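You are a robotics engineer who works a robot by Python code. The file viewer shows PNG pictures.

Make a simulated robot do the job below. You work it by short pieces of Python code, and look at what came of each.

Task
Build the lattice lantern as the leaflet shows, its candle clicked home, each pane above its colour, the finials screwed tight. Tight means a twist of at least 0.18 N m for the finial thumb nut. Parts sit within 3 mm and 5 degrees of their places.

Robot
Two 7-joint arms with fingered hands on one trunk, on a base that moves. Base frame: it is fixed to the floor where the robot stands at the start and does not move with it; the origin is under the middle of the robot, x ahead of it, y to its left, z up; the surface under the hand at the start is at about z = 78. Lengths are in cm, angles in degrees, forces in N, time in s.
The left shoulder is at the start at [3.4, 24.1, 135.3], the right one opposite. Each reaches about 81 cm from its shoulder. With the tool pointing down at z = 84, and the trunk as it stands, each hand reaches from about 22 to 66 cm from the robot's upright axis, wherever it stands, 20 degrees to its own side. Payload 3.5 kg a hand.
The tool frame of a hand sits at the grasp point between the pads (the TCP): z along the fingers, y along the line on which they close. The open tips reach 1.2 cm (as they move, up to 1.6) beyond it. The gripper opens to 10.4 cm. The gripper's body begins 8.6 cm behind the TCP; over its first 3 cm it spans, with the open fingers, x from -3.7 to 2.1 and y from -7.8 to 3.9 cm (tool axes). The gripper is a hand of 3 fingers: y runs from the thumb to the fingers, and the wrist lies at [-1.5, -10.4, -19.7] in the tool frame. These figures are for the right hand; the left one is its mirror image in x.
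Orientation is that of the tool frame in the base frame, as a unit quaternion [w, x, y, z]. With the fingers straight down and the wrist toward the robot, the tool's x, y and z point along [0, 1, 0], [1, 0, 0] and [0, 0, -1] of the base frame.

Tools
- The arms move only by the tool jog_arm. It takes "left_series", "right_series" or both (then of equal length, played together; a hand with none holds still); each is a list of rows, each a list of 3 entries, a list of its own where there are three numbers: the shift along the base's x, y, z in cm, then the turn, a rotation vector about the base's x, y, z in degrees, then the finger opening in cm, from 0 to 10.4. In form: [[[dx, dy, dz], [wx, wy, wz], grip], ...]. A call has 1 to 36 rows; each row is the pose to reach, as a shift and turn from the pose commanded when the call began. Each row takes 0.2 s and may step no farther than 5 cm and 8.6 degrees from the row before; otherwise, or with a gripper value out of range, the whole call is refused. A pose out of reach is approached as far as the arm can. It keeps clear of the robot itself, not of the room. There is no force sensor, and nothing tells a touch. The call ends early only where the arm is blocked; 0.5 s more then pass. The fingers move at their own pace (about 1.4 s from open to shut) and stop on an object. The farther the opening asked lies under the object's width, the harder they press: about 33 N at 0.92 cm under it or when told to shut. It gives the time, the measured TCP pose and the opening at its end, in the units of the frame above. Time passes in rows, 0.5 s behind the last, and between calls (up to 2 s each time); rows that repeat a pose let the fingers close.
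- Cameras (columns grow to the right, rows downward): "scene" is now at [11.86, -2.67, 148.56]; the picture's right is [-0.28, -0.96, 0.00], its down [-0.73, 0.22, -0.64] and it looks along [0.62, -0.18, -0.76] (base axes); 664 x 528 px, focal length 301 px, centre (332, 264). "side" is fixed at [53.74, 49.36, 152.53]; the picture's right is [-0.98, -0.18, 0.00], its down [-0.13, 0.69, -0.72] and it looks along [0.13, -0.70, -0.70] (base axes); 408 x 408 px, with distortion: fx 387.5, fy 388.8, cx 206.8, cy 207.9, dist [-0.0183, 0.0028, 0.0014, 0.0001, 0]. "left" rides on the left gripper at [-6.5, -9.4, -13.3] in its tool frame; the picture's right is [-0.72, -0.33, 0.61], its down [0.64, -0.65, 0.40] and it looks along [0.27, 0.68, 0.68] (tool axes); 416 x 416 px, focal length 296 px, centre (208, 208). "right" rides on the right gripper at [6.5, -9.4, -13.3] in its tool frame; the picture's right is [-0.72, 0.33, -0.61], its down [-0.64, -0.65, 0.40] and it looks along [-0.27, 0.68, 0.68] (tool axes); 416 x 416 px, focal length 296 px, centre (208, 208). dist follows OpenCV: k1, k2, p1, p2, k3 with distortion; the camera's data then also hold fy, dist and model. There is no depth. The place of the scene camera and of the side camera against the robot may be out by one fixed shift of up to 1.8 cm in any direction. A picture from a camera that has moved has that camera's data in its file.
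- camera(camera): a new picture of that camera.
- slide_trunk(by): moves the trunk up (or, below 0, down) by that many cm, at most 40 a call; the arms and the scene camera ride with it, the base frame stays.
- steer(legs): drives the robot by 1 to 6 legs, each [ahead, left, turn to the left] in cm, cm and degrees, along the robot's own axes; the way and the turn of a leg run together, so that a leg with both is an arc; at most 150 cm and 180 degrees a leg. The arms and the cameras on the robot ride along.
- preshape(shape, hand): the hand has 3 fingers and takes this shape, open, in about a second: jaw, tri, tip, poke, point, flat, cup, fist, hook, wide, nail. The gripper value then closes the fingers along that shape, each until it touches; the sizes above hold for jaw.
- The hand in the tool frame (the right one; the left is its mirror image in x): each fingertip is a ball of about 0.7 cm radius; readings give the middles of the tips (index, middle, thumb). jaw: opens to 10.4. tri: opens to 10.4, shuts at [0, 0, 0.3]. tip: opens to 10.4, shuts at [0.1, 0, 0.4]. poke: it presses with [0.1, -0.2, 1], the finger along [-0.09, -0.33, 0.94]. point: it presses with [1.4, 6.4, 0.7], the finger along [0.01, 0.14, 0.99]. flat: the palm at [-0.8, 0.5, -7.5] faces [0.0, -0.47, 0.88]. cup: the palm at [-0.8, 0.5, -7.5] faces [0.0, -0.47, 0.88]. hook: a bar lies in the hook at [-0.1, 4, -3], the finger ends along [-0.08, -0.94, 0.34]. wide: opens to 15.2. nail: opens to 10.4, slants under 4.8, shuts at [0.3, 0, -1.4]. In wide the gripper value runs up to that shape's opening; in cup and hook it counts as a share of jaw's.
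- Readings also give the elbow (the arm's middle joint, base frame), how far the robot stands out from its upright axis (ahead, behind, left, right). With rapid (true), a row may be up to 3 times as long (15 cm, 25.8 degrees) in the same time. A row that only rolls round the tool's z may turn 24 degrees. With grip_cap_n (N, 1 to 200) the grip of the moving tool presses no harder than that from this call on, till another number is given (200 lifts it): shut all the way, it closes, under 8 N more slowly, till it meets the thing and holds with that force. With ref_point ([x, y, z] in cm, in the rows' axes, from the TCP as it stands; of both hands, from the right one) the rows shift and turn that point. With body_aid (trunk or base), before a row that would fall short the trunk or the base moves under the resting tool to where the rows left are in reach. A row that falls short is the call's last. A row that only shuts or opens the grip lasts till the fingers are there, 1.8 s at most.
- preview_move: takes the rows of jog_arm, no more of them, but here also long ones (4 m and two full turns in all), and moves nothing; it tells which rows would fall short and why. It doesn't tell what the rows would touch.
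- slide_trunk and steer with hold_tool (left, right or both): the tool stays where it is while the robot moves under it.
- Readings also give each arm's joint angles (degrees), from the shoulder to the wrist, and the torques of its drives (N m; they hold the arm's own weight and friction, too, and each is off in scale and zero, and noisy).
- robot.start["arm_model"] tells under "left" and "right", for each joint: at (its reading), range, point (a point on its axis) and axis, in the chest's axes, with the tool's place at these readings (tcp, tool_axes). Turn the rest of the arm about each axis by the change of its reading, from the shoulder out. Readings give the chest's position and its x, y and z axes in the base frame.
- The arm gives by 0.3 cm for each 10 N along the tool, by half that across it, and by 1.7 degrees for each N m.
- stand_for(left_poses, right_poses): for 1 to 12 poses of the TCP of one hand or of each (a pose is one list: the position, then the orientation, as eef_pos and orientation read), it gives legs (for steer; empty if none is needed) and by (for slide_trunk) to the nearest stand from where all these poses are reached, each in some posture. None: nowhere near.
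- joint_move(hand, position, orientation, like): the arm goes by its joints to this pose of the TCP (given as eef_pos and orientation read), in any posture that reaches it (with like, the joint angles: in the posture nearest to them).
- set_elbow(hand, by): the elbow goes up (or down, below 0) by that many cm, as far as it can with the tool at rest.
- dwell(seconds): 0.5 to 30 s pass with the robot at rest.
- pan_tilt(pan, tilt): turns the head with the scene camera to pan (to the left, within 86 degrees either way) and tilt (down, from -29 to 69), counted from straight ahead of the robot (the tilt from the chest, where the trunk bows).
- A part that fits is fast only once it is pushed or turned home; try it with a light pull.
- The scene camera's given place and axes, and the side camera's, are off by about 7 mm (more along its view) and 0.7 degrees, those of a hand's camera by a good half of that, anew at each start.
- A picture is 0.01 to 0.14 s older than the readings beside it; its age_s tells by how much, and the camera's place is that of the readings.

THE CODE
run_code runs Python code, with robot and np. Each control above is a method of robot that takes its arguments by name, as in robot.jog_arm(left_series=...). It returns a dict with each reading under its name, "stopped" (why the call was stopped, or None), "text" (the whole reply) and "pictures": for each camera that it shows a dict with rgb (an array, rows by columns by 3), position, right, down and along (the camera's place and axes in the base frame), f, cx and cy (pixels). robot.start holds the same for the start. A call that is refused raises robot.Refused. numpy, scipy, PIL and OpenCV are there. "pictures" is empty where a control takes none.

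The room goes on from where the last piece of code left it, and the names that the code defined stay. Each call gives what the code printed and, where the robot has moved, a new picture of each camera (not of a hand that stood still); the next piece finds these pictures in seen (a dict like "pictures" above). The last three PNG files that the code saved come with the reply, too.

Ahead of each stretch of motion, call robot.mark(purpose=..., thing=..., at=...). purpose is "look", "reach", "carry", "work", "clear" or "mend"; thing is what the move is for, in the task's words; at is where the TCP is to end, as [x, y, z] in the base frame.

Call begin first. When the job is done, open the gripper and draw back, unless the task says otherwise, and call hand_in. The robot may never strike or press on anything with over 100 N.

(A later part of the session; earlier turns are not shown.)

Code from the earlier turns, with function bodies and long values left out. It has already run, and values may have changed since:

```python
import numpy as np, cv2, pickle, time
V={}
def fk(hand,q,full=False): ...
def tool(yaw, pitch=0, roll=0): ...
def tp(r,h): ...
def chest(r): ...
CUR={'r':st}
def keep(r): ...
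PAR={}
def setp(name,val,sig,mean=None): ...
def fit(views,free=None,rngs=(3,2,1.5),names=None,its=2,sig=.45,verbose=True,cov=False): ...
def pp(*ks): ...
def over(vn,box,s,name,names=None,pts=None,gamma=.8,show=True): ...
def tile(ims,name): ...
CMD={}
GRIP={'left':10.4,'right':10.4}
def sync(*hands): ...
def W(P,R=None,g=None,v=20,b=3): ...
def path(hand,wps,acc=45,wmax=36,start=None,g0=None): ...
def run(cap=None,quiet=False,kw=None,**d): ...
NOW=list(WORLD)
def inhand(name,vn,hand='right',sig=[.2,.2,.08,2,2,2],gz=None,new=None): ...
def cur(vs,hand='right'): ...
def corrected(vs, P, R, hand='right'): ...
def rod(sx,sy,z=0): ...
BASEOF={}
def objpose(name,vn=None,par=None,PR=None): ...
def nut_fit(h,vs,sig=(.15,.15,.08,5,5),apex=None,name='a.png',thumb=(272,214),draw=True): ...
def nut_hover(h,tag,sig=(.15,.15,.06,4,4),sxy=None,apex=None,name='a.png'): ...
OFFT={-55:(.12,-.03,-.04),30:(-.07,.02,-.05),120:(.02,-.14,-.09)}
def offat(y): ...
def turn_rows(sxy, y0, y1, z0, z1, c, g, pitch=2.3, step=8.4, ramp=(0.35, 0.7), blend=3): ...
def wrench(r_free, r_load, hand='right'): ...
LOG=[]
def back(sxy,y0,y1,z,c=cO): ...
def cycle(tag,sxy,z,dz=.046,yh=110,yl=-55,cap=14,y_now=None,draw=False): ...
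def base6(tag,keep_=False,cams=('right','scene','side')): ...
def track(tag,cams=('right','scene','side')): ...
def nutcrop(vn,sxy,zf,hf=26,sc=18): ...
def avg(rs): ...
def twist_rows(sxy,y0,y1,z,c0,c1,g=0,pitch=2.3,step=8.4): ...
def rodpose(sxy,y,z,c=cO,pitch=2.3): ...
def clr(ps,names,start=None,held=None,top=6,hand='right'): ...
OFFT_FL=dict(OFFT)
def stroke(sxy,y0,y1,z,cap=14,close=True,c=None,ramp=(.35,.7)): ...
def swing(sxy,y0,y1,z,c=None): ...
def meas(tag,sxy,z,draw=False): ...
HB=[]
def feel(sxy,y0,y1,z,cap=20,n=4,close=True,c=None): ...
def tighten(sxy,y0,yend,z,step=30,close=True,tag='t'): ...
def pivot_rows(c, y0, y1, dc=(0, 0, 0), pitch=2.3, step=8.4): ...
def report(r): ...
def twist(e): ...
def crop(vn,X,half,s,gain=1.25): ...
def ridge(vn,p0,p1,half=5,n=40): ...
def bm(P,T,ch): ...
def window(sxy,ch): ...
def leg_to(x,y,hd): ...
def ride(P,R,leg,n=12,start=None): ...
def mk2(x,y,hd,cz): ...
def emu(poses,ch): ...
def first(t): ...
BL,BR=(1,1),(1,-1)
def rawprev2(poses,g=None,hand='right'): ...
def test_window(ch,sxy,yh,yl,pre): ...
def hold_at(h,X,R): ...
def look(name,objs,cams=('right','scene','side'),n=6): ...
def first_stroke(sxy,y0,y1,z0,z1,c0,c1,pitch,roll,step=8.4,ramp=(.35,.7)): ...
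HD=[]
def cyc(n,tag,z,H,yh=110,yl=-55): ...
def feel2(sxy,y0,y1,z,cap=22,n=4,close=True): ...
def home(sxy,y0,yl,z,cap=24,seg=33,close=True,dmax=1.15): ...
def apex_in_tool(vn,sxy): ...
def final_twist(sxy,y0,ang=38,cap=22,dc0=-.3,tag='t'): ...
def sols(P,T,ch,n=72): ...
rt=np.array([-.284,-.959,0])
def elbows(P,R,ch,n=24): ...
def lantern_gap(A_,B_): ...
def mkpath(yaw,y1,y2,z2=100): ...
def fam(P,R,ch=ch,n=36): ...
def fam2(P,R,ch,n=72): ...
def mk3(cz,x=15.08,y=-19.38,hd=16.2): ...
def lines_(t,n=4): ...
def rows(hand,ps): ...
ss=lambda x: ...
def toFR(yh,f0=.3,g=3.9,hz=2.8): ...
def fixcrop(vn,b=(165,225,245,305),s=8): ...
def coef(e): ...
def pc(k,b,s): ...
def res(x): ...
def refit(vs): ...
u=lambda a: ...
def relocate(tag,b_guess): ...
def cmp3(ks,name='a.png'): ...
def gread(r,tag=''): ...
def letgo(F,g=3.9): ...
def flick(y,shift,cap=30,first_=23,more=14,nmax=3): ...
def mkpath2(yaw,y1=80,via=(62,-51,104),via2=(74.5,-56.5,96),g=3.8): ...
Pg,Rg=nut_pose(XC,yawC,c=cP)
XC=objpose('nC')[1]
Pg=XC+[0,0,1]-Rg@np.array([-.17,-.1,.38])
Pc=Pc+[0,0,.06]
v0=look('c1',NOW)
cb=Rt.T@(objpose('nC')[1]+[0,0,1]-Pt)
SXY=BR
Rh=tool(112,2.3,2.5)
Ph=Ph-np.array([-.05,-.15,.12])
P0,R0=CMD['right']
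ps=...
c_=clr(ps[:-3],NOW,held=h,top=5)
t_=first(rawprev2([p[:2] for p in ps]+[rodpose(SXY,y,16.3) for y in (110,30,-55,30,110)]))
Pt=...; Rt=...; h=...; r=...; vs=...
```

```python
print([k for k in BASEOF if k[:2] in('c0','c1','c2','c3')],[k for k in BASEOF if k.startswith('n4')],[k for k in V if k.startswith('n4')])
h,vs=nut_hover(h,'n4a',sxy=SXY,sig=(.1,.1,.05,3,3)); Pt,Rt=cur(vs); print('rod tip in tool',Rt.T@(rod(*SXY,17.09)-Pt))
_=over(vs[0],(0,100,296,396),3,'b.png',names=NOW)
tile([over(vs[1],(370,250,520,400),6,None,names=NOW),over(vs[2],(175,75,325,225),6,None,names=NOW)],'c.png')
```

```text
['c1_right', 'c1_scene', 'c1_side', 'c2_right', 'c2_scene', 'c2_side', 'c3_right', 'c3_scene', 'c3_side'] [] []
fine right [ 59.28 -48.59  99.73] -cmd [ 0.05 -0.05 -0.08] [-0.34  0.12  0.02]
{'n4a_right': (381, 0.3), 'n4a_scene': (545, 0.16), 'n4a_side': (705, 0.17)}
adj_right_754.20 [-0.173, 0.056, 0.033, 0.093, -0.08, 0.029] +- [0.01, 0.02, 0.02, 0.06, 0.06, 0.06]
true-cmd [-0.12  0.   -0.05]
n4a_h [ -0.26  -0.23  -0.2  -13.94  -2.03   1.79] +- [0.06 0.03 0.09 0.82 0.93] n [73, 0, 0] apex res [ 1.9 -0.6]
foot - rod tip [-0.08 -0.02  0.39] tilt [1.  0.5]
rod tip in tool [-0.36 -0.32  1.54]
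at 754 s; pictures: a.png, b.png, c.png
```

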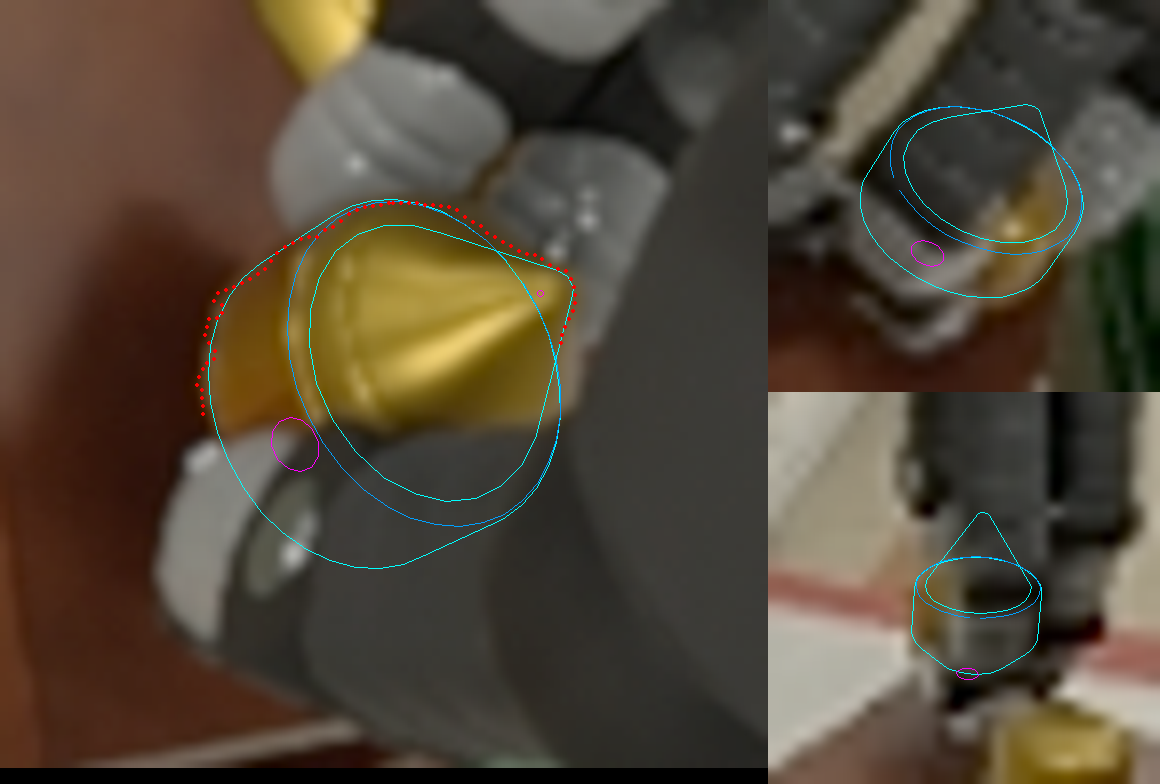

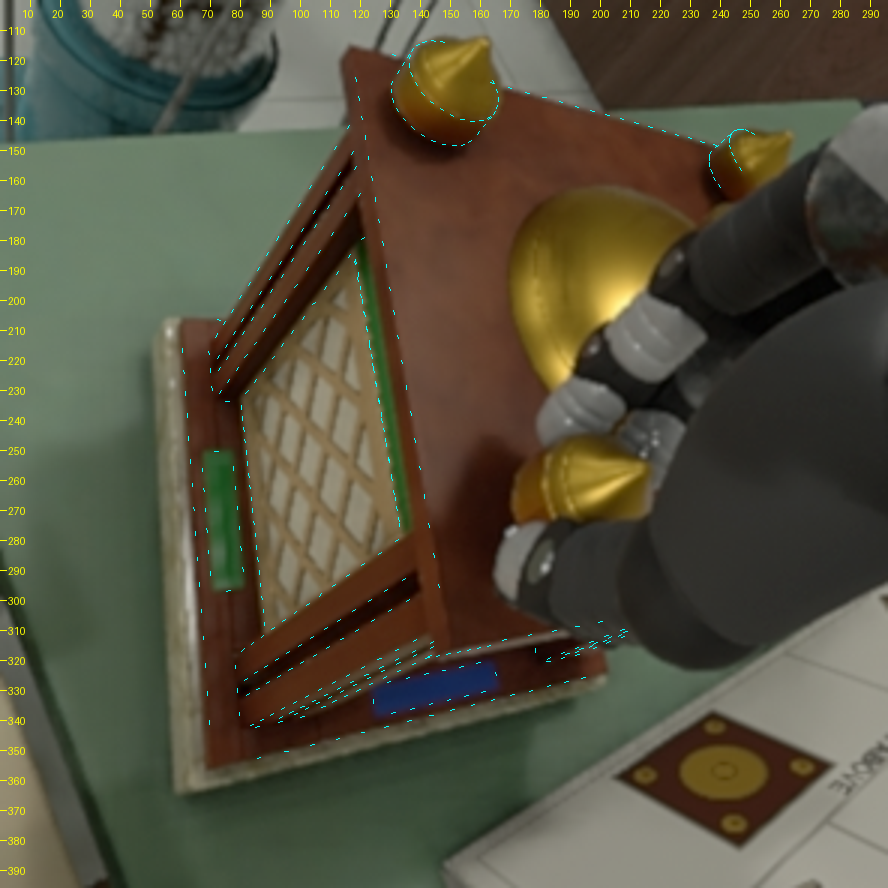

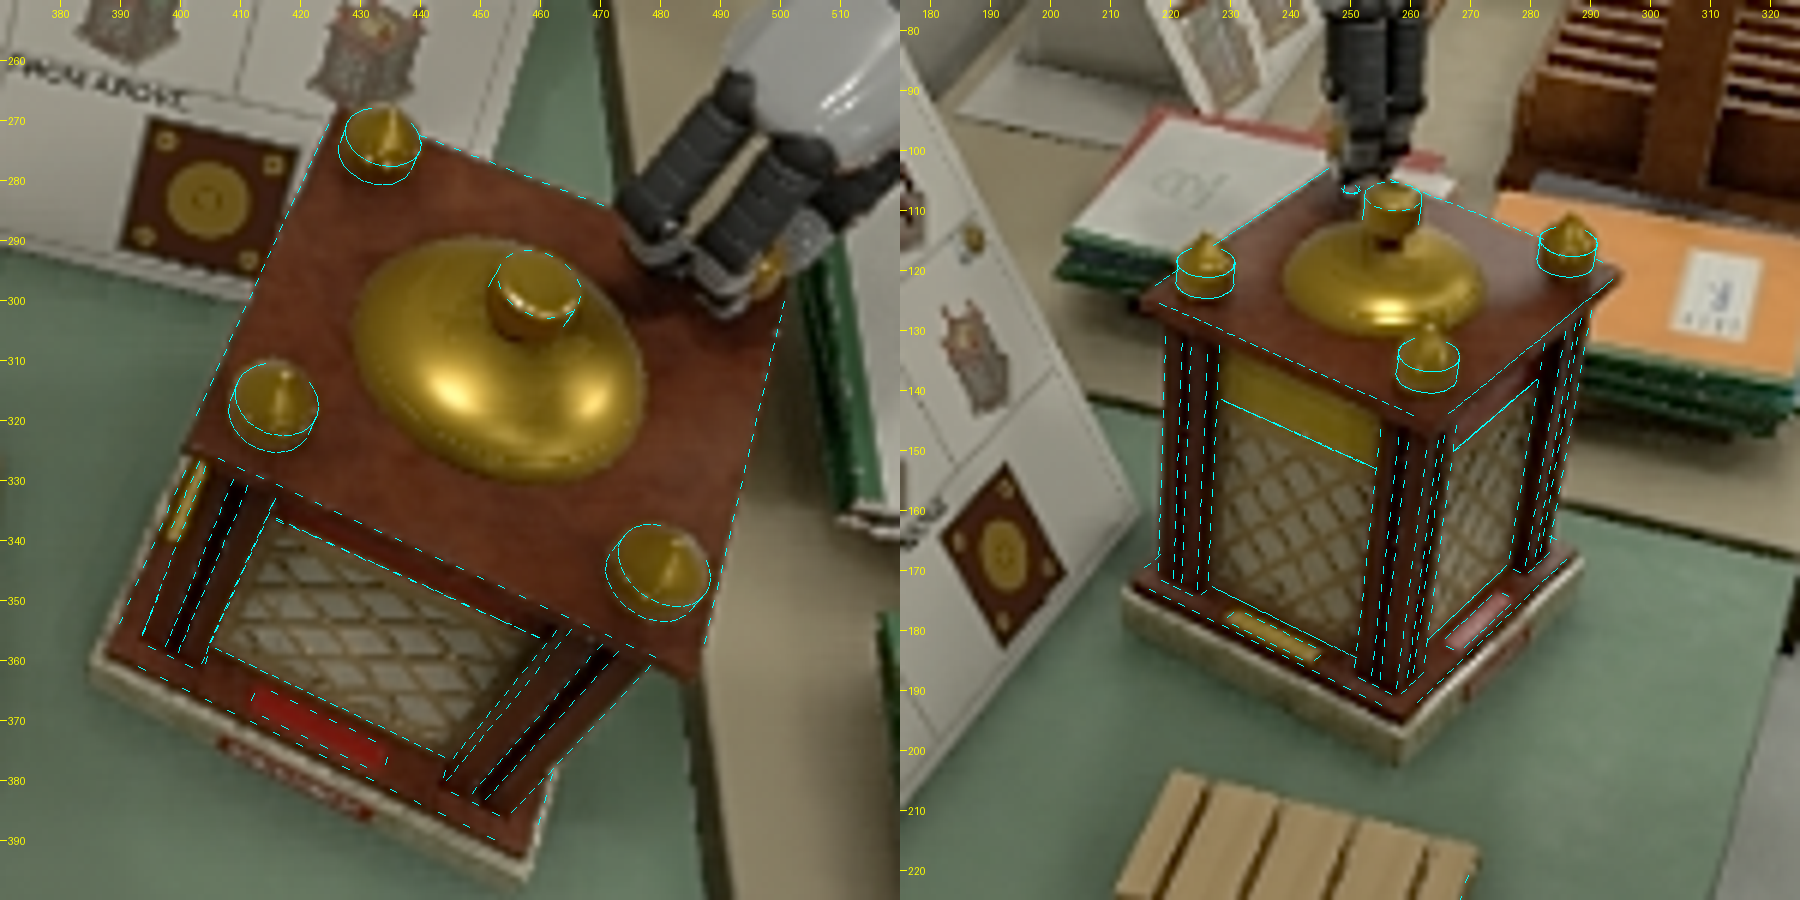

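```python
P0,R0=CMD['right']; rfree=CUR['r']; P1=P0+[.05,.01,0]
r=run(right=[(P1+[0,0,-.25],R0,0),(P1+[0,0,-.52],R0,0),(P1+[0,0,-.77],R0,0),(P1+[0,0,-.95],R0,0)],quiet=True); gread(r,'down'); print(wrench(rfree,r)[0].round(2),r['right_joint torques'],rfree['right_joint torques'])
h,vs=nut_hover(h,'n4b',sxy=SXY,sig=(.08,.08,.06,3,3))
Pt,Rt=cur(vs); Rn,tn=objpose(h,vs[0]); print('rod tip in tool',Rt.T@(rod(*SXY,17.09)-Pt),'band in tool',Rt.T@(tn+Rn[:,2]-Pt),OFFT_FL)
```

```text
down t 755.2 centre [-0.23 -0.1 ] R 1.74 w 1.64 [[0.7, 1.36, 0.4], [-1.05, 1.43, 0.4], [0.03, -1.82, 0.28]] T -0.05 side -0.3 lag [ 0.11  0.02 -0.16] J6 -97.5 None
[-0.52  1.19  0.63 -0.03 -0.    0.07] [6.83, 10.68, 5.0, 4.12, 0.84, -0.07, -0.19] [6.64, 11.05, 5.19, 3.43, 0.57, -0.01, -0.17]
fine right [ 59.16 -48.76  98.87] -cmd [-0.12 -0.23  0.01] [-0.25 -0.14  0.06]
{'n4b_right': (385, 0.29), 'n4b_scene': (540, 0.17), 'n4b_side': (697, 0.17)}
adj_right_755.20 [0.035, 0.14, 0.083, 0.041, -0.007, 0.047] +- [0.01, 0.02, 0.02, 0.06, 0.06, 0.06]
true-cmd [-0.09 -0.09  0.09]
n4b_h [ -0.3   -0.22  -0.12 -13.94  -4.21   0.48] +- [0.06 0.03 0.08 0.84 0.87] n [70, 0, 0] apex res [ 1.9 -0.6]
foot - rod tip [ 0.06 -0.12 -0.34] tilt [-1.2 -1.1]
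rod tip in tool [-0.26 -0.18  0.73] band in tool [-0.22 -0.3   0.07] {-55: (0.06, -0.08, -0.08), 30: (-0.07, 0.02, -0.05), 110: (-0.04, -0.12, -0.13)}
at 755 s; pictures: scene, right, side, a.png
```

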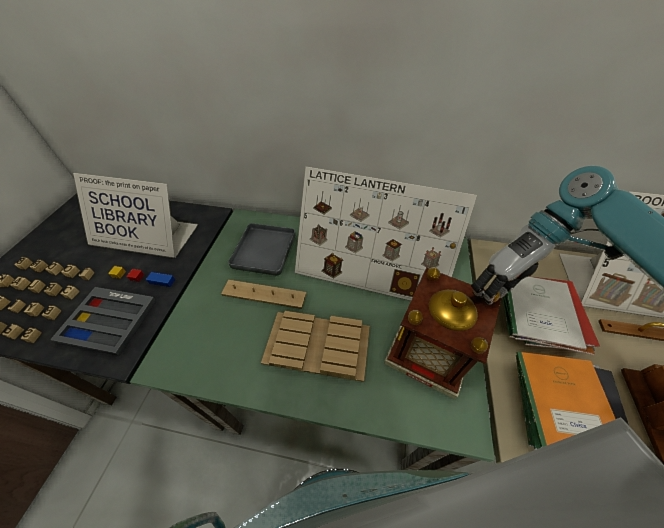

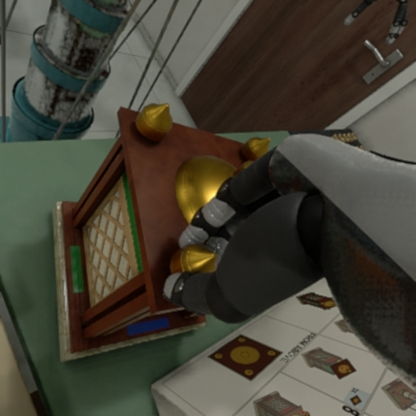

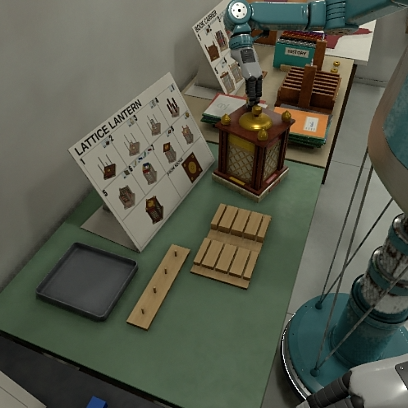

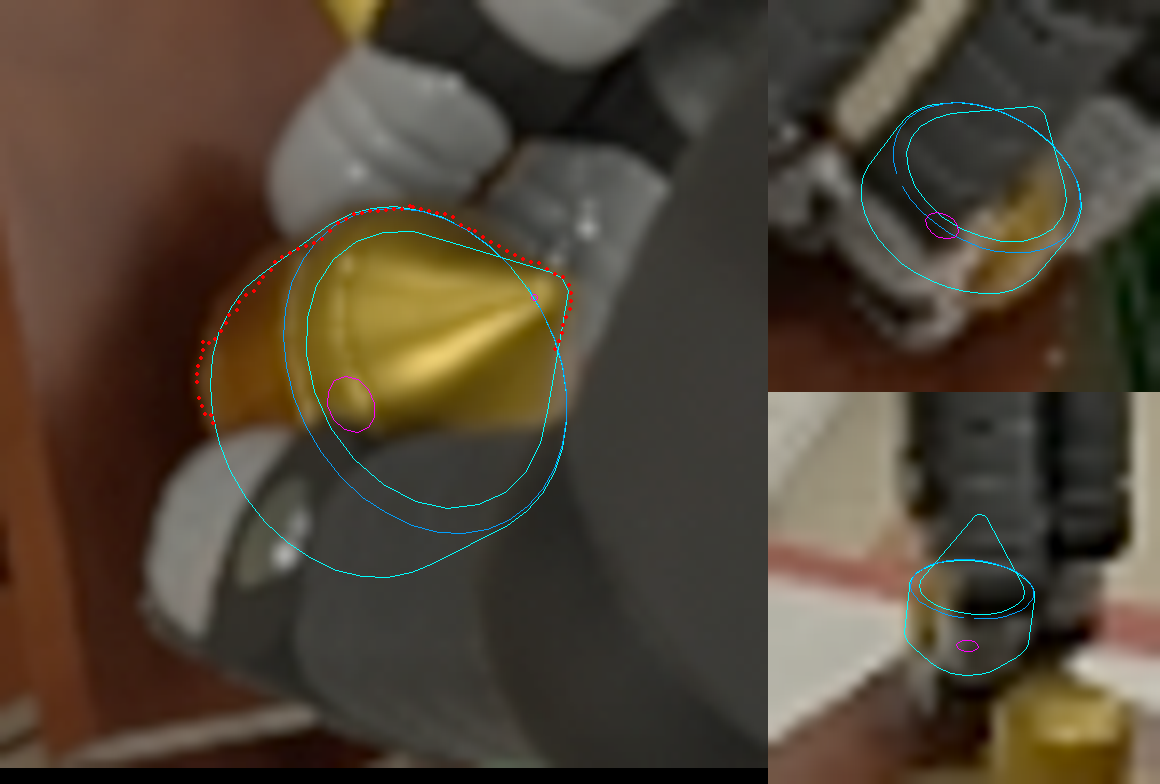

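```python
OFFT.clear(); OFFT.update({112:(-.09,-.09,.07),30:(-.05,-.02,.05),-55:(.03,-.03,.05)})
ps=first_stroke(SXY,112,-55,16.50,16.39,[-.24,-.15,.28],[-.2,-.16,.28],2.3,2.5); t_=first(robot.preview_move(right_series=rows('right',ps))['text']); print(t_); assert 'every' in t_
dd=clr(ps,[n for n in NOW if n!='base'],top=4)
robot.mark(purpose='work',thing='finial',at=ps[-1][0].round(1).tolist())
r=run(right=ps,cap=14,quiet=True); gread(r,'stroke 1'); print(r['right_joint angles'],r['right_elbow'])
vs,zf,d=meas('n4c',SXY,16.4,draw=True); Pt,Rt=cur(vs); print('rod in tool',(Rt.T@(rod(*SXY,17.4)-Pt)).round(2))
```

```text
blend [-0.02  0.01  0.02]
every row is in reach
clear: [('RF', (0.52, 'fing', 22)), ('Q_BR', (1.34, 'fing', 21)), ('PB', (1.58, 'thumb', 22)), ('PR', (1.58, 'thumb', 18))]
stroke 1 t 760.0 centre [-0.48 -0.09] R 1.73 w 1.69 [[0.55, 1.29, 0.39], [-1.07, 1.53, 0.45], [-0.11, -1.78, 0.25]] T 0.02 side -4.0 lag [ 0.04 -0.08 -0.09] J6 -103.1 None
[-1.6, 10.4, 8.0, 126.6, -24.0, -103.1, 56.8] [27.3, -47.03, 105.0]
fine right [ 59.74 -48.63  98.79] -cmd [0.07 0.03 0.05] [ 0.25  0.08 -0.03]
  lantern [ 57.05 -40.85 -27.83] shift [-0.   -0.02 -0.16] true-cmd [0.06 0.1  0.07]
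foot over roof 0.372 [50, 3, 11]
rod in tool [-0.3  -0.07  0.29]
at 760 s; pictures: scene, right, side, a.png
```

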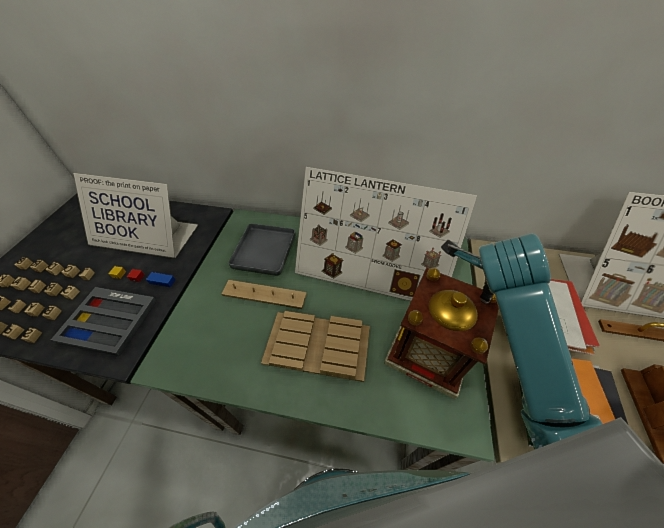

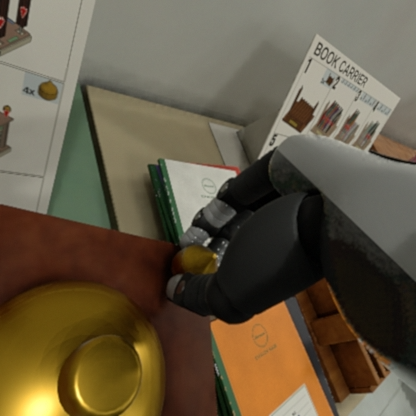

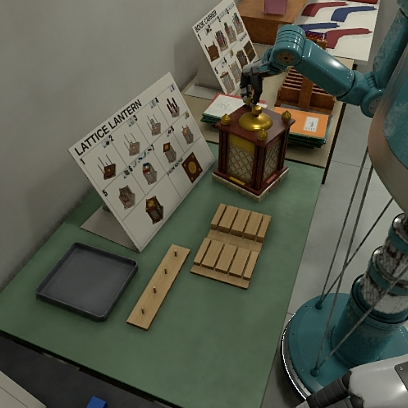

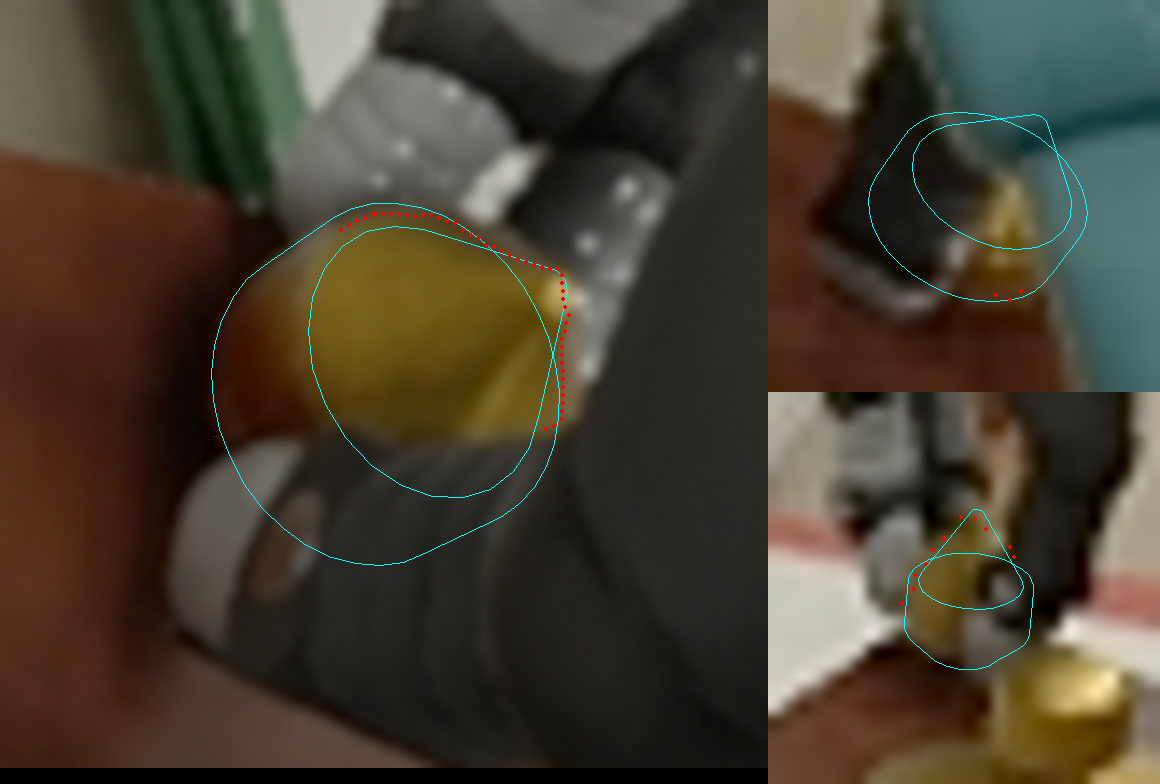

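```python
OFFT.update({110:(-.09,-.07,.05),30:(-.05,.04,.05),-55:(.09,.10,.07)}); OFFT.pop(112); cS=np.array([-.14,-.22,.33]); z=16.42; HC=[]
z,closed=cyc(3,'n4d',z,HC); print(z,closed,np.round(HC,2),np.round(HD,2),np.round(HB,2))
```

```text
q [11.6, 58.1, -7.6, 86.7, 97.7, -92.3, -91.4]
fine right [ 59.41 -48.65  98.89] -cmd [ 0.05 -0.19  0.07] [ 0.15 -0.09  0.05]
  lantern [ 57.05 -40.85 -27.83] shift [ 0.   -0.01 -0.08] true-cmd [-0.04 -0.09  0.05]
foot over roof 0.405 [97, 18, 1]
  rod in tool [-0.1  -0.19  0.33]
  t 772.3 centre [ 0.04 -0.36] [[0.58, 1.27, 0.42], [-1.1, 0.92, 0.38], [0.08, -2.08, 0.29]] lag [-0.08  0.02 -0.22] 0.02 None
  twist [-0.01 -0.55]
  q [12.3, 59.5, -10.1, 86.6, 98.9, -90.7, -91.7]
fine right [ 59.35 -48.61  98.78] -cmd [-0.   -0.15  0.  ] [-0.35 -0.1   0.25]
  lantern [ 57.05 -40.85 -27.83] shift [-0.   -0.01 -0.14] true-cmd [-0.07 -0.1   0.06]
foot over roof 0.361 [99, 13, 2]
  rod in tool [-0.13 -0.18  0.34]
  t 784.8 centre [-0.27 -0.38] [[0.81, 1.0, 0.44], [-1.25, 1.08, 0.41], [0.03, -2.1, 0.23]] lag [ 0.07 -0.03 -0.12] -0.30 None
  twist [ 0.08 -4.98]
  q [12.5, 61.0, -12.2, 86.6, 100.8, -88.7, -92.4]
fine right [ 59.4  -48.51  98.73] -cmd [ 0.04 -0.05  0.  ] [ 0.05 -0.36  0.31]
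  lantern [ 57.05 -40.85 -27.83] shift [ 0.   -0.01 -0.12] true-cmd [-0.08 -0.08  0.02]
foot over roof 0.319 [114, 15, 2]
  rod in tool [-0.13 -0.2   0.3 ]
  t 796.8 centre [-0.02 -0.3 ] [[0.71, 1.25, 0.47], [-1.13, 1.01, 0.32], [-0.03, -2.01, 0.29]] lag [ 0.07  0.03 -0.08] 0.28 None
  twist [ 0.03 -3.29]
16.2825 True [0.4  0.36 0.32] [0.47 0.4  0.34 0.31 0.29 0.2  0.16] [0.44 0.38 0.2  0.27 0.29 0.22 0.19 0.14]
at 797 s; pictures: scene, right, side, a.png
```

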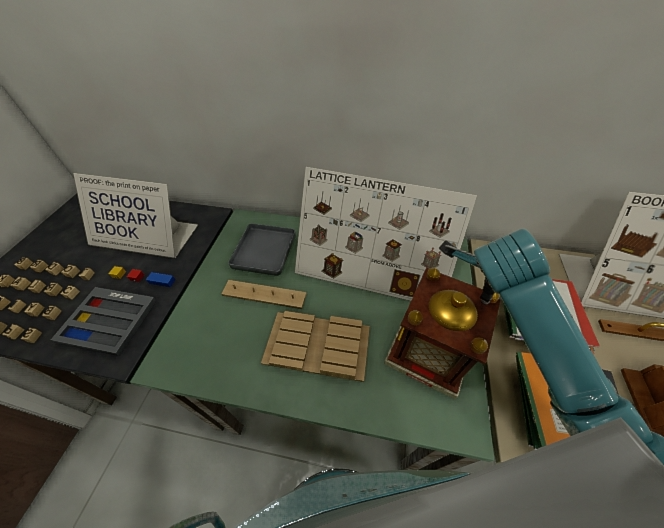

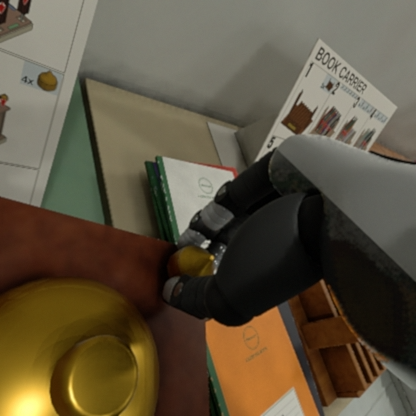

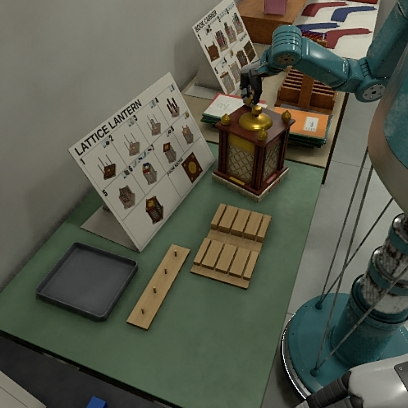

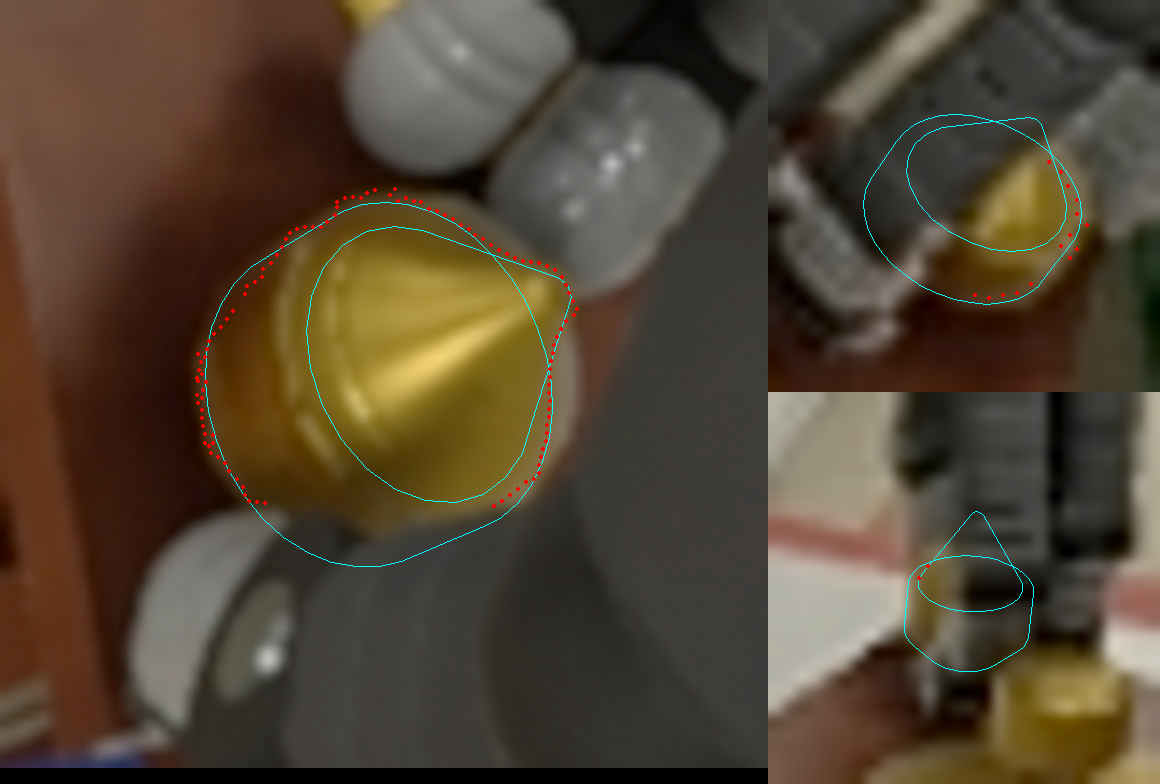

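```python
cS=np.array([-.15,-.2,.33])
z,closed=cyc(3,'n4e',z,HC); print(z,closed,np.round(HC,2))
```

```text
q [13.3, 62.5, -14.5, 86.6, 102.2, -87.3, -92.3]
fine right [ 59.44 -48.59  98.86] -cmd [ 0.09 -0.1   0.18] [-0.22 -0.08 -0.05]
  lantern [ 57.05 -40.85 -27.83] shift [ 0.   -0.   -0.09] true-cmd [-0.01 -0.13  0.09]
foot over roof 0.286 [109, 14, 3]
  rod in tool [-0.1  -0.12  0.37]
  t 808.8 centre [-0.04 -0.28] [[0.67, 1.3, 0.37], [-1.08, 1.1, 0.38], [-0.07, -2.01, 0.21]] lag [-0.06 -0.16 -0.16] -0.08 None
  twist [0.07 0.18]
  q [14.5, 63.8, -17.6, 86.2, 104.1, -85.8, -93.2]
fine right [ 59.34 -48.46  98.57] -cmd [-0.01  0.02 -0.06] [ 0.07 -0.07  0.3 ]
  lantern [ 57.05 -40.85 -27.83] shift [ 0.   -0.01 -0.15] true-cmd [-0.11 -0.02  0.02]
foot over roof 0.252 [92, 13, 5]
  rod in tool [-0.16 -0.25  0.3 ]
  t 820.9 centre [-0.33 -0.36] [[0.65, 1.09, 0.51], [-1.13, 1.2, 0.37], [0.01, -2.07, 0.2]] lag [ 0.2   0.05 -0.08] -0.19 None
  twist [ 0.09 -4.82]
  q [15.5, 65.1, -20.2, 86.1, 105.4, -84.0, -93.5]
fine right [ 59.39 -48.71  98.6 ] -cmd [ 0.04 -0.23  0.01] [-0.19 -0.2  -0.04]
  lantern [ 57.05 -40.85 -27.83] shift [-0.   -0.02 -0.19] true-cmd [-0.01 -0.08  0.04]
foot over roof 0.195 [97, 13, 2]
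  rod in tool [-0.08 -0.16  0.32]
  t 833.1 centre [ 0.05 -0.35] [[0.51, 1.27, 0.45], [-1.02, 0.95, 0.37], [0.05, -2.03, 0.34]] lag [ 0.04  0.09 -0.1 ] -0.09 None
  twist [0.04 1.34]
16.144999999999996 True [0.4  0.36 0.32 0.29 0.25 0.19]
at 833 s; pictures: scene, side, a.png
```

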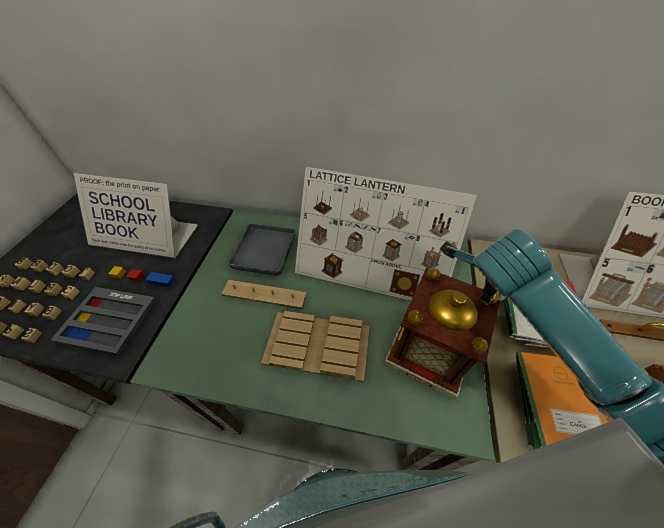

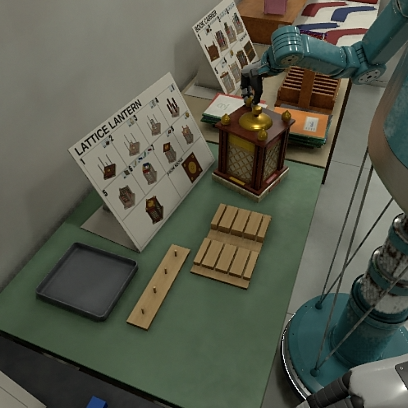

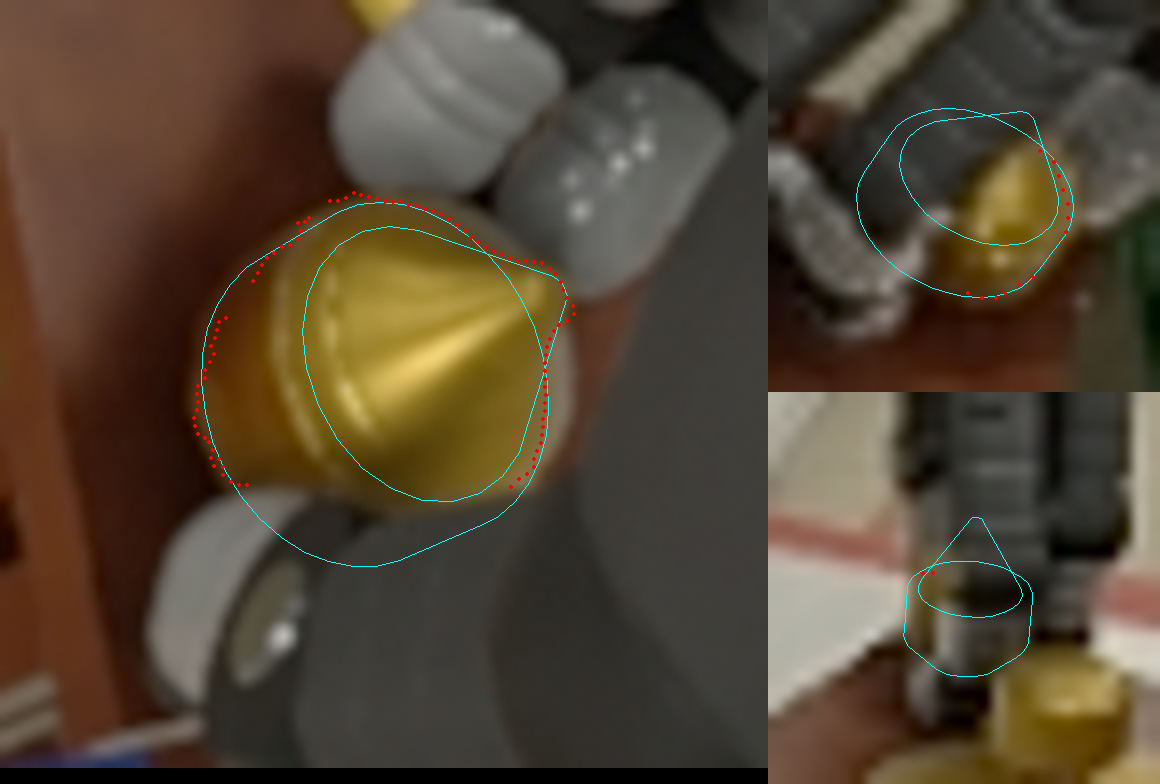

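```python
z=16.15
r=swing(SXY,-55,110,z); vs,zf,d=meas('n4f',SXY,z,draw=True); HC.append(zf-15.97); Pt,Rt=cur(vs); c=Rt.T@(rod(*SXY,z+1)-Pt); print('rod in tool',c.round(2),r['right_fingertips'])
if not r['stopped'] and abs(c[0]+.15)<.2:
    seated,y,r=feel2(SXY,110,-55,z,cap=20,n=5); print(seated,y); c,rad,f,T,F=gread(r)
    if seated: letgo(F)
```

```text
fine right [ 59.33 -48.64  98.58] -cmd [-0.02 -0.15  0.03] [-0.   -0.19 -0.03]
  lantern [ 57.05 -40.85 -27.83] shift [-0.   -0.03 -0.22] true-cmd [-0.11 -0.02  0.08]
foot over roof 0.147 [90, 21, 4]
rod in tool [-0.15 -0.26  0.36] [[0.62, 2.3, 0.31], [-1.09, 2.26, 0.36], [0.02, -2.18, 0.21]]
  t 840.8 centre [ 0.05 -0.21] [[0.57, 1.4, 0.23], [-1.07, 1.06, 0.42], [0.01, -1.9, 0.12]] lag [-0.03  0.07 -0.03] -0.10 None
     yaw 77 twist [0.09 0.94]
  t 842.1 centre [ 0.05 -0.21] [[0.57, 1.4, 0.23], [-1.07, 1.06, 0.42], [0.01, -1.9, 0.12]] lag [ 0.04 -0.08 -0.02] -0.16 None
     yaw 44 twist [ 0.32 -0.48]
  t 843.5 centre [ 0.16 -0.1 ] [[0.72, 1.5, 0.3], [-1.07, 1.06, 0.42], [0.01, -1.78, 0.24]] lag [-0.1  -0.12 -0.03] -0.20 None
     yaw 11 twist [0.01 1.35]
True 11.0
 t 843.5 centre [ 0.16 -0.1 ] R 1.69 w 1.76 [[0.72, 1.5, 0.3], [-1.07, 1.06, 0.42], [0.01, -1.78, 0.24]] T 0.01 side 1.4 lag [-0.1  -0.12 -0.03] J6 40.2 None
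open t 844.4 centre [ 0.14 -0.11] R 2.26 w 2.71 [[0.64, 2.1, 0.32], [-1.01, 1.84, 0.43], [0.01, -2.37, 0.38]] T -0.03 side -0.9 lag [ 0.15 -0.08 -0.03] J6 39.9 None
at 844 s; pictures: scene, right, side, a.png
```

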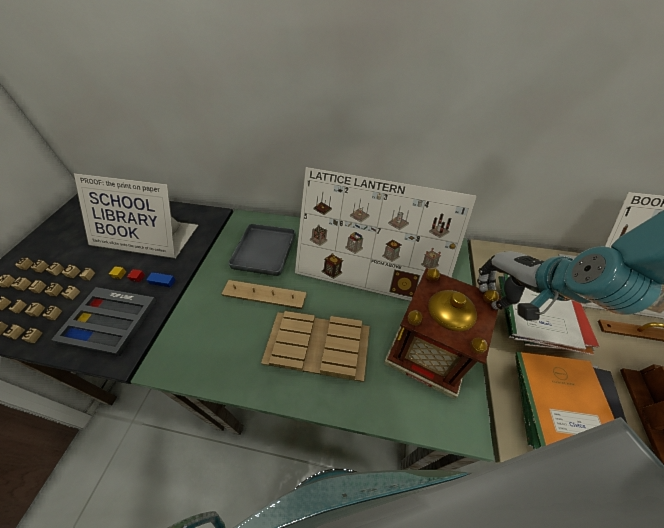

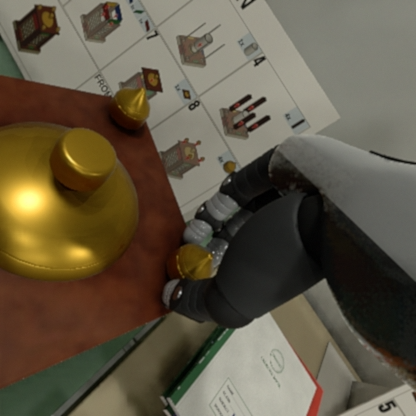

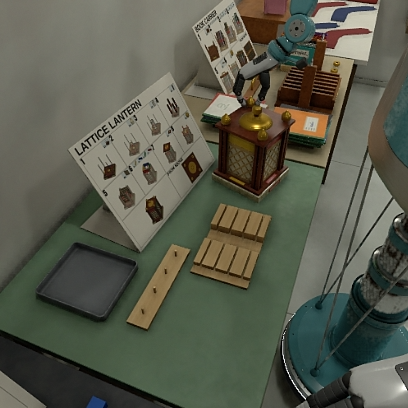

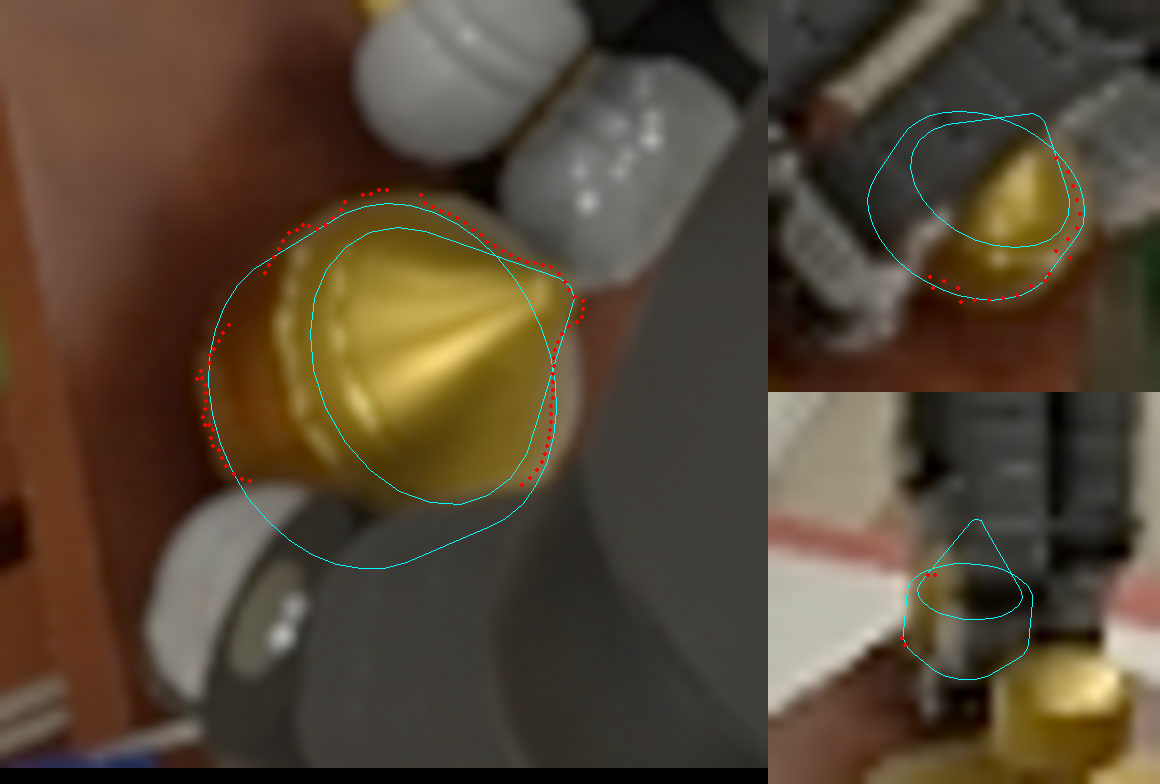

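```python
for e in LOG[-12:]:
    if 'right_joint angles' in e:
        P,R=tp(e,'right'); print(e['time'],'yaw %.0f'%np.degrees(np.arctan2(R[1,1],R[0,1])),np.round(e['right_joint angles']),e['right_elbow'],e['right_width'])
for seq in [(50,80,110),(50,80,110,80,50,20,-10,-55),(50,80,110,80,50,20,-10,-55,-10,50,110),(50,80,110,135,110,80,50,20,-10,-55),(-20,-55),(-20,-55,-10,30,70,110)]:
    print(seq,first(rawprev2([rodpose(SXY,y,16.15) for y in seq])))
vs,zf,d=meas('n4g',SXY,16.12,draw=True); Pt,Rt=cur(vs); print((Rt.T@(rod(*SXY,17.12)-Pt)).round(2))
```

```text
796.8 yaw -55 [  -1.   21.    1.  125.  -17. -108.   66.] [28.79, -52.08, 106.55] 1.28
803.0 yaw 110 [ 13.  62. -14.  87. 102. -87. -92.] [37.53, -65.42, 121.09] 3.37
808.8 yaw -55 [  -2.   25.   -1.  125.  -14. -110.   70.] [29.28, -53.39, 106.98] 1.5
814.7 yaw 110 [ 14.  64. -18.  86. 104. -86. -93.] [37.96, -65.73, 121.69] 3.38
820.9 yaw -55 [  -1.   29.   -4.  125.  -10. -111.   75.] [30.38, -55.08, 108.33] 1.5
826.8 yaw 110 [ 16.  65. -20.  86. 105. -84. -94.] [37.94, -65.82, 122.42] 3.16
833.1 yaw -55 [  -1.   32.   -5.  125.   -8. -111.   78.] [30.65, -56.56, 109.12] 1.39
839.0 yaw 110 [ -68.  113.   25.   86.  156.  -54. -120.] [45.0, -64.3, 137.11] 3.4
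840.8 yaw 77 [-50. 100.  12. 100. 146. -32. -90.] [39.71, -68.1, 136.3] 1.78
842.1 yaw 44 [-30. 107. -18. 115. 138.   3. -54.] [39.18, -67.97, 140.22] 1.74
843.5 yaw 11 [-47. 127. -15. 127. 162.  40. -35.] [46.19, -61.11, 143.94] 1.76
844.4 yaw 11 [-47. 127. -15. 127. 162.  40. -35.] [46.37, -60.72, 144.66] 2.71
(50, 80, 110) every row is in reach
(50, 80, 110, 80, 50, 20, -10, -55) every row is in reach
(50, 80, 110, 80, 50, 20, -10, -55, -10, 50, 110) every row is in reach
(50, 80, 110, 135, 110, 80, 50, 20, -10, -55) every row is in reach
(-20, -55) right hand would fall short: row 1, 2 (row 1: joint 2, 5 at its end (1 is at the shoulder); short by 0.2 cm and 20.0 degrees; another posture of the a
(-20, -55, -10, 30, 70, 110) right hand would fall short: row 1, 2, 3, 4 (row 1: joint 2, 5 at its end (1 is at the shoulder); short by 0.2 cm and 20.0 degrees; another posture of
fine right [ 59.56 -48.56  98.61] -cmd [-0.1   0.09  0.08] [-0.27  0.11  0.03]
  lantern [ 57.05 -40.85 -27.83] shift [-0.01 -0.02 -0.16] true-cmd [-0.02  0.1   0.09]
foot over roof 0.116 [76, 36, 18]
[-0.09 -0.2   0.38]
at 844 s; pictures: scene, right, side, a.png
```

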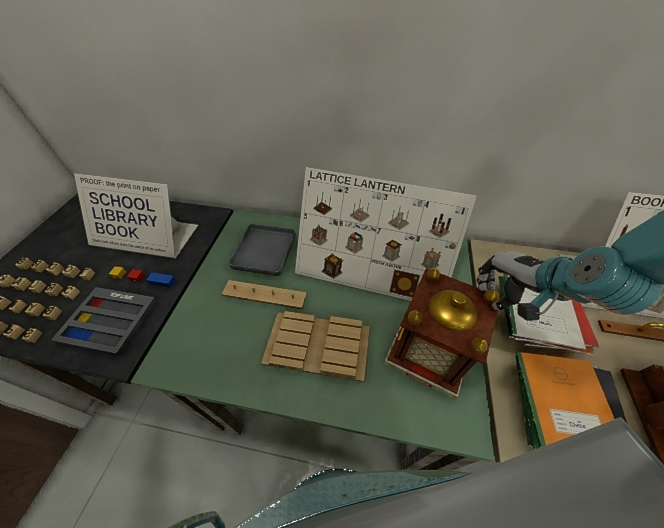

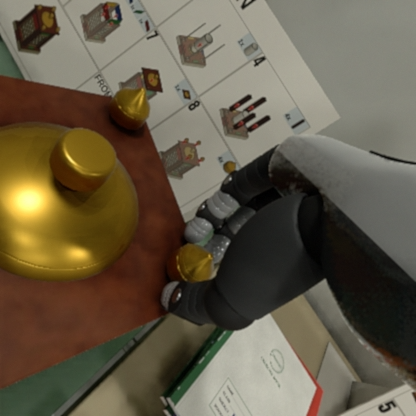

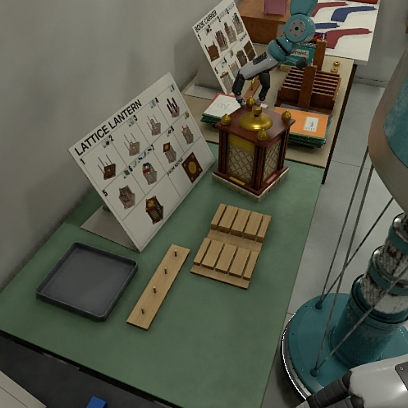

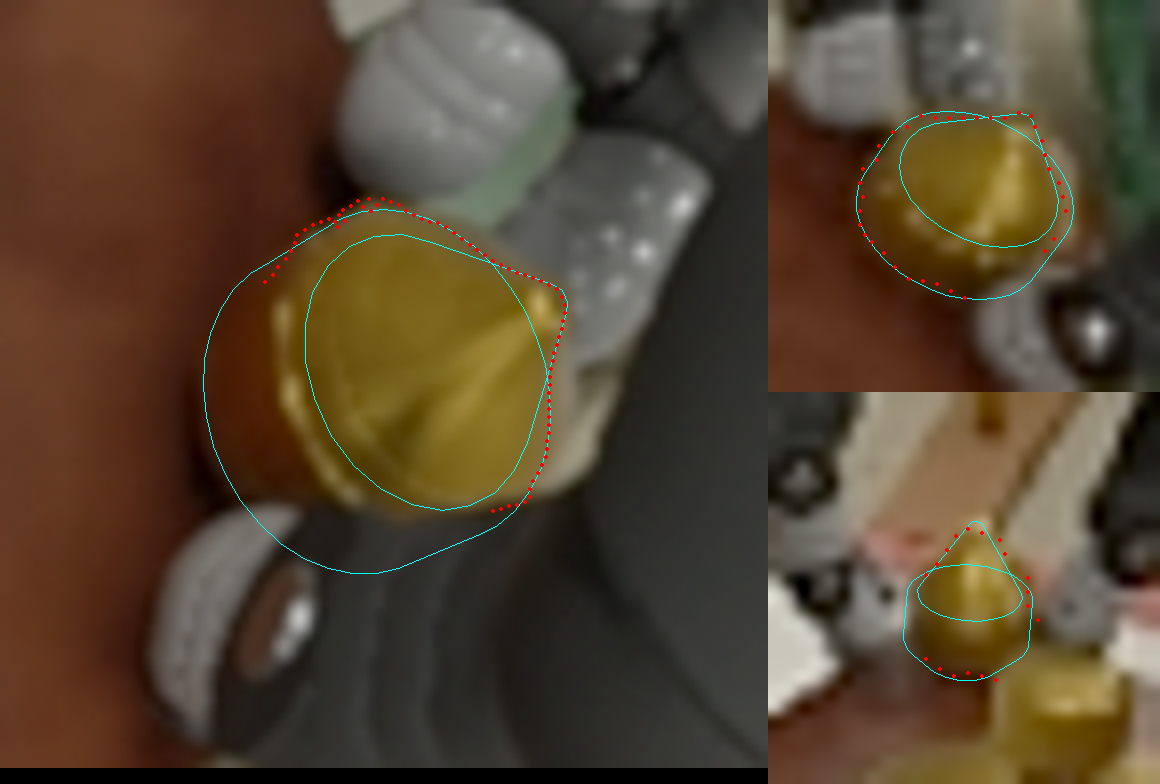

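```python
z=16.13; ps=[(CMD['right'][0],CMD['right'][1],3.8)]+turn_rows(SXY,11,125,z,z,cS,3.8); ps[-1]=(ps[-1][0],ps[-1][1],3.4)
t_=first(robot.preview_move(right_series=rows('right',ps))['text']); assert 'every' in t_,t_
robot.mark(purpose='work',thing='finial',at=ps[-1][0].round(1).tolist())
r=run(right=ps,quiet=True); print(r['stopped'],r['right_joint angles'],r['right_elbow'],r['right_fingertips'])
vs,zf,d=meas('n4h',SXY,z,draw=True); Pt,Rt=cur(vs); c=Rt.T@(rod(*SXY,z+1)-Pt); print('rod in tool',c.round(2))
ch=chest(r)
for q,m in fam(*CMD['right'],ch,n=36):
    if m>0: print('  ',q.round(0),round(m,1),(ch[0]+ch[1]@fk('right',q,True)[2][3]).round(0))
for seq in [(92,),(92,59),(92,59,26),(92,59,26,-7,-40)]: print(seq,first(rawprev2([rodpose(SXY,y,16.15) for y in seq])))
```

```text
None [26.7, 62.6, -30.2, 81.0, 103.6, -93.4, -105.0] [40.73, -64.26, 122.12] [[0.56, 2.37, 0.43], [-1.06, 2.43, 0.34], [0.0, -2.2, 0.23]]
fine right [ 59.31 -48.65  98.52] -cmd [-0.02 -0.11 -0.01] [-0.32 -0.25  0.39]
  lantern [ 57.05 -40.85 -27.83] shift [-0.   -0.01 -0.13] true-cmd [-0.02 -0.06 -0.08]
foot over roof 0.145 [93, 4, 21]
rod in tool [-0.08 -0.16  0.21]
   [  80.   -3.  108.   80.  -87. -109.  170.] 1.8 [ 53. -34. 128.]
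   [  86.   -1.  116.   80.  -94. -102.  170.] 1.8 [ 54. -35. 130.]
   [  91.    2.  123.   80. -102.  -96.  171.] 0.8 [ 55. -37. 133.]
   [  98.   67. -134.   80.  143.  -67. -122.] 12.9 [ 46. -64. 134.]
   [  84.   71. -113.   80.  134.  -72. -117.] 30.5 [ 44. -65. 132.]
   [  64.   72.  -87.   80.  125.  -77. -113.] 38.0 [ 43. -65. 129.]
   [  46.   70.  -61.   80.  117.  -83. -109.] 32.2 [ 42. -65. 127.]
   [  33.   66.  -41.   80.  109.  -89. -106.] 26.1 [ 41. -65. 124.]
   [  25.   61.  -26.   80.  102.  -95. -105.] 19.6 [ 40. -64. 121.]
   [  21.   55.  -15.   80.   95. -102. -104.] 13.0 [ 40. -63. 119.]
   [  19.   49.   -6.   80.   87. -109. -104.] 6.3 [ 39. -61. 117.]
   [ -65.  142.   -8.   80. -163.  -61. -158.] 0.6 [ 52. -53. 141.]
(92,) every row is in reach
(92, 59) every row is in reach
(92, 59, 26) every row is in reach
(92, 59, 26, -7, -40) every row is in reach
at 848 s; pictures: scene, right, side, a.png
```

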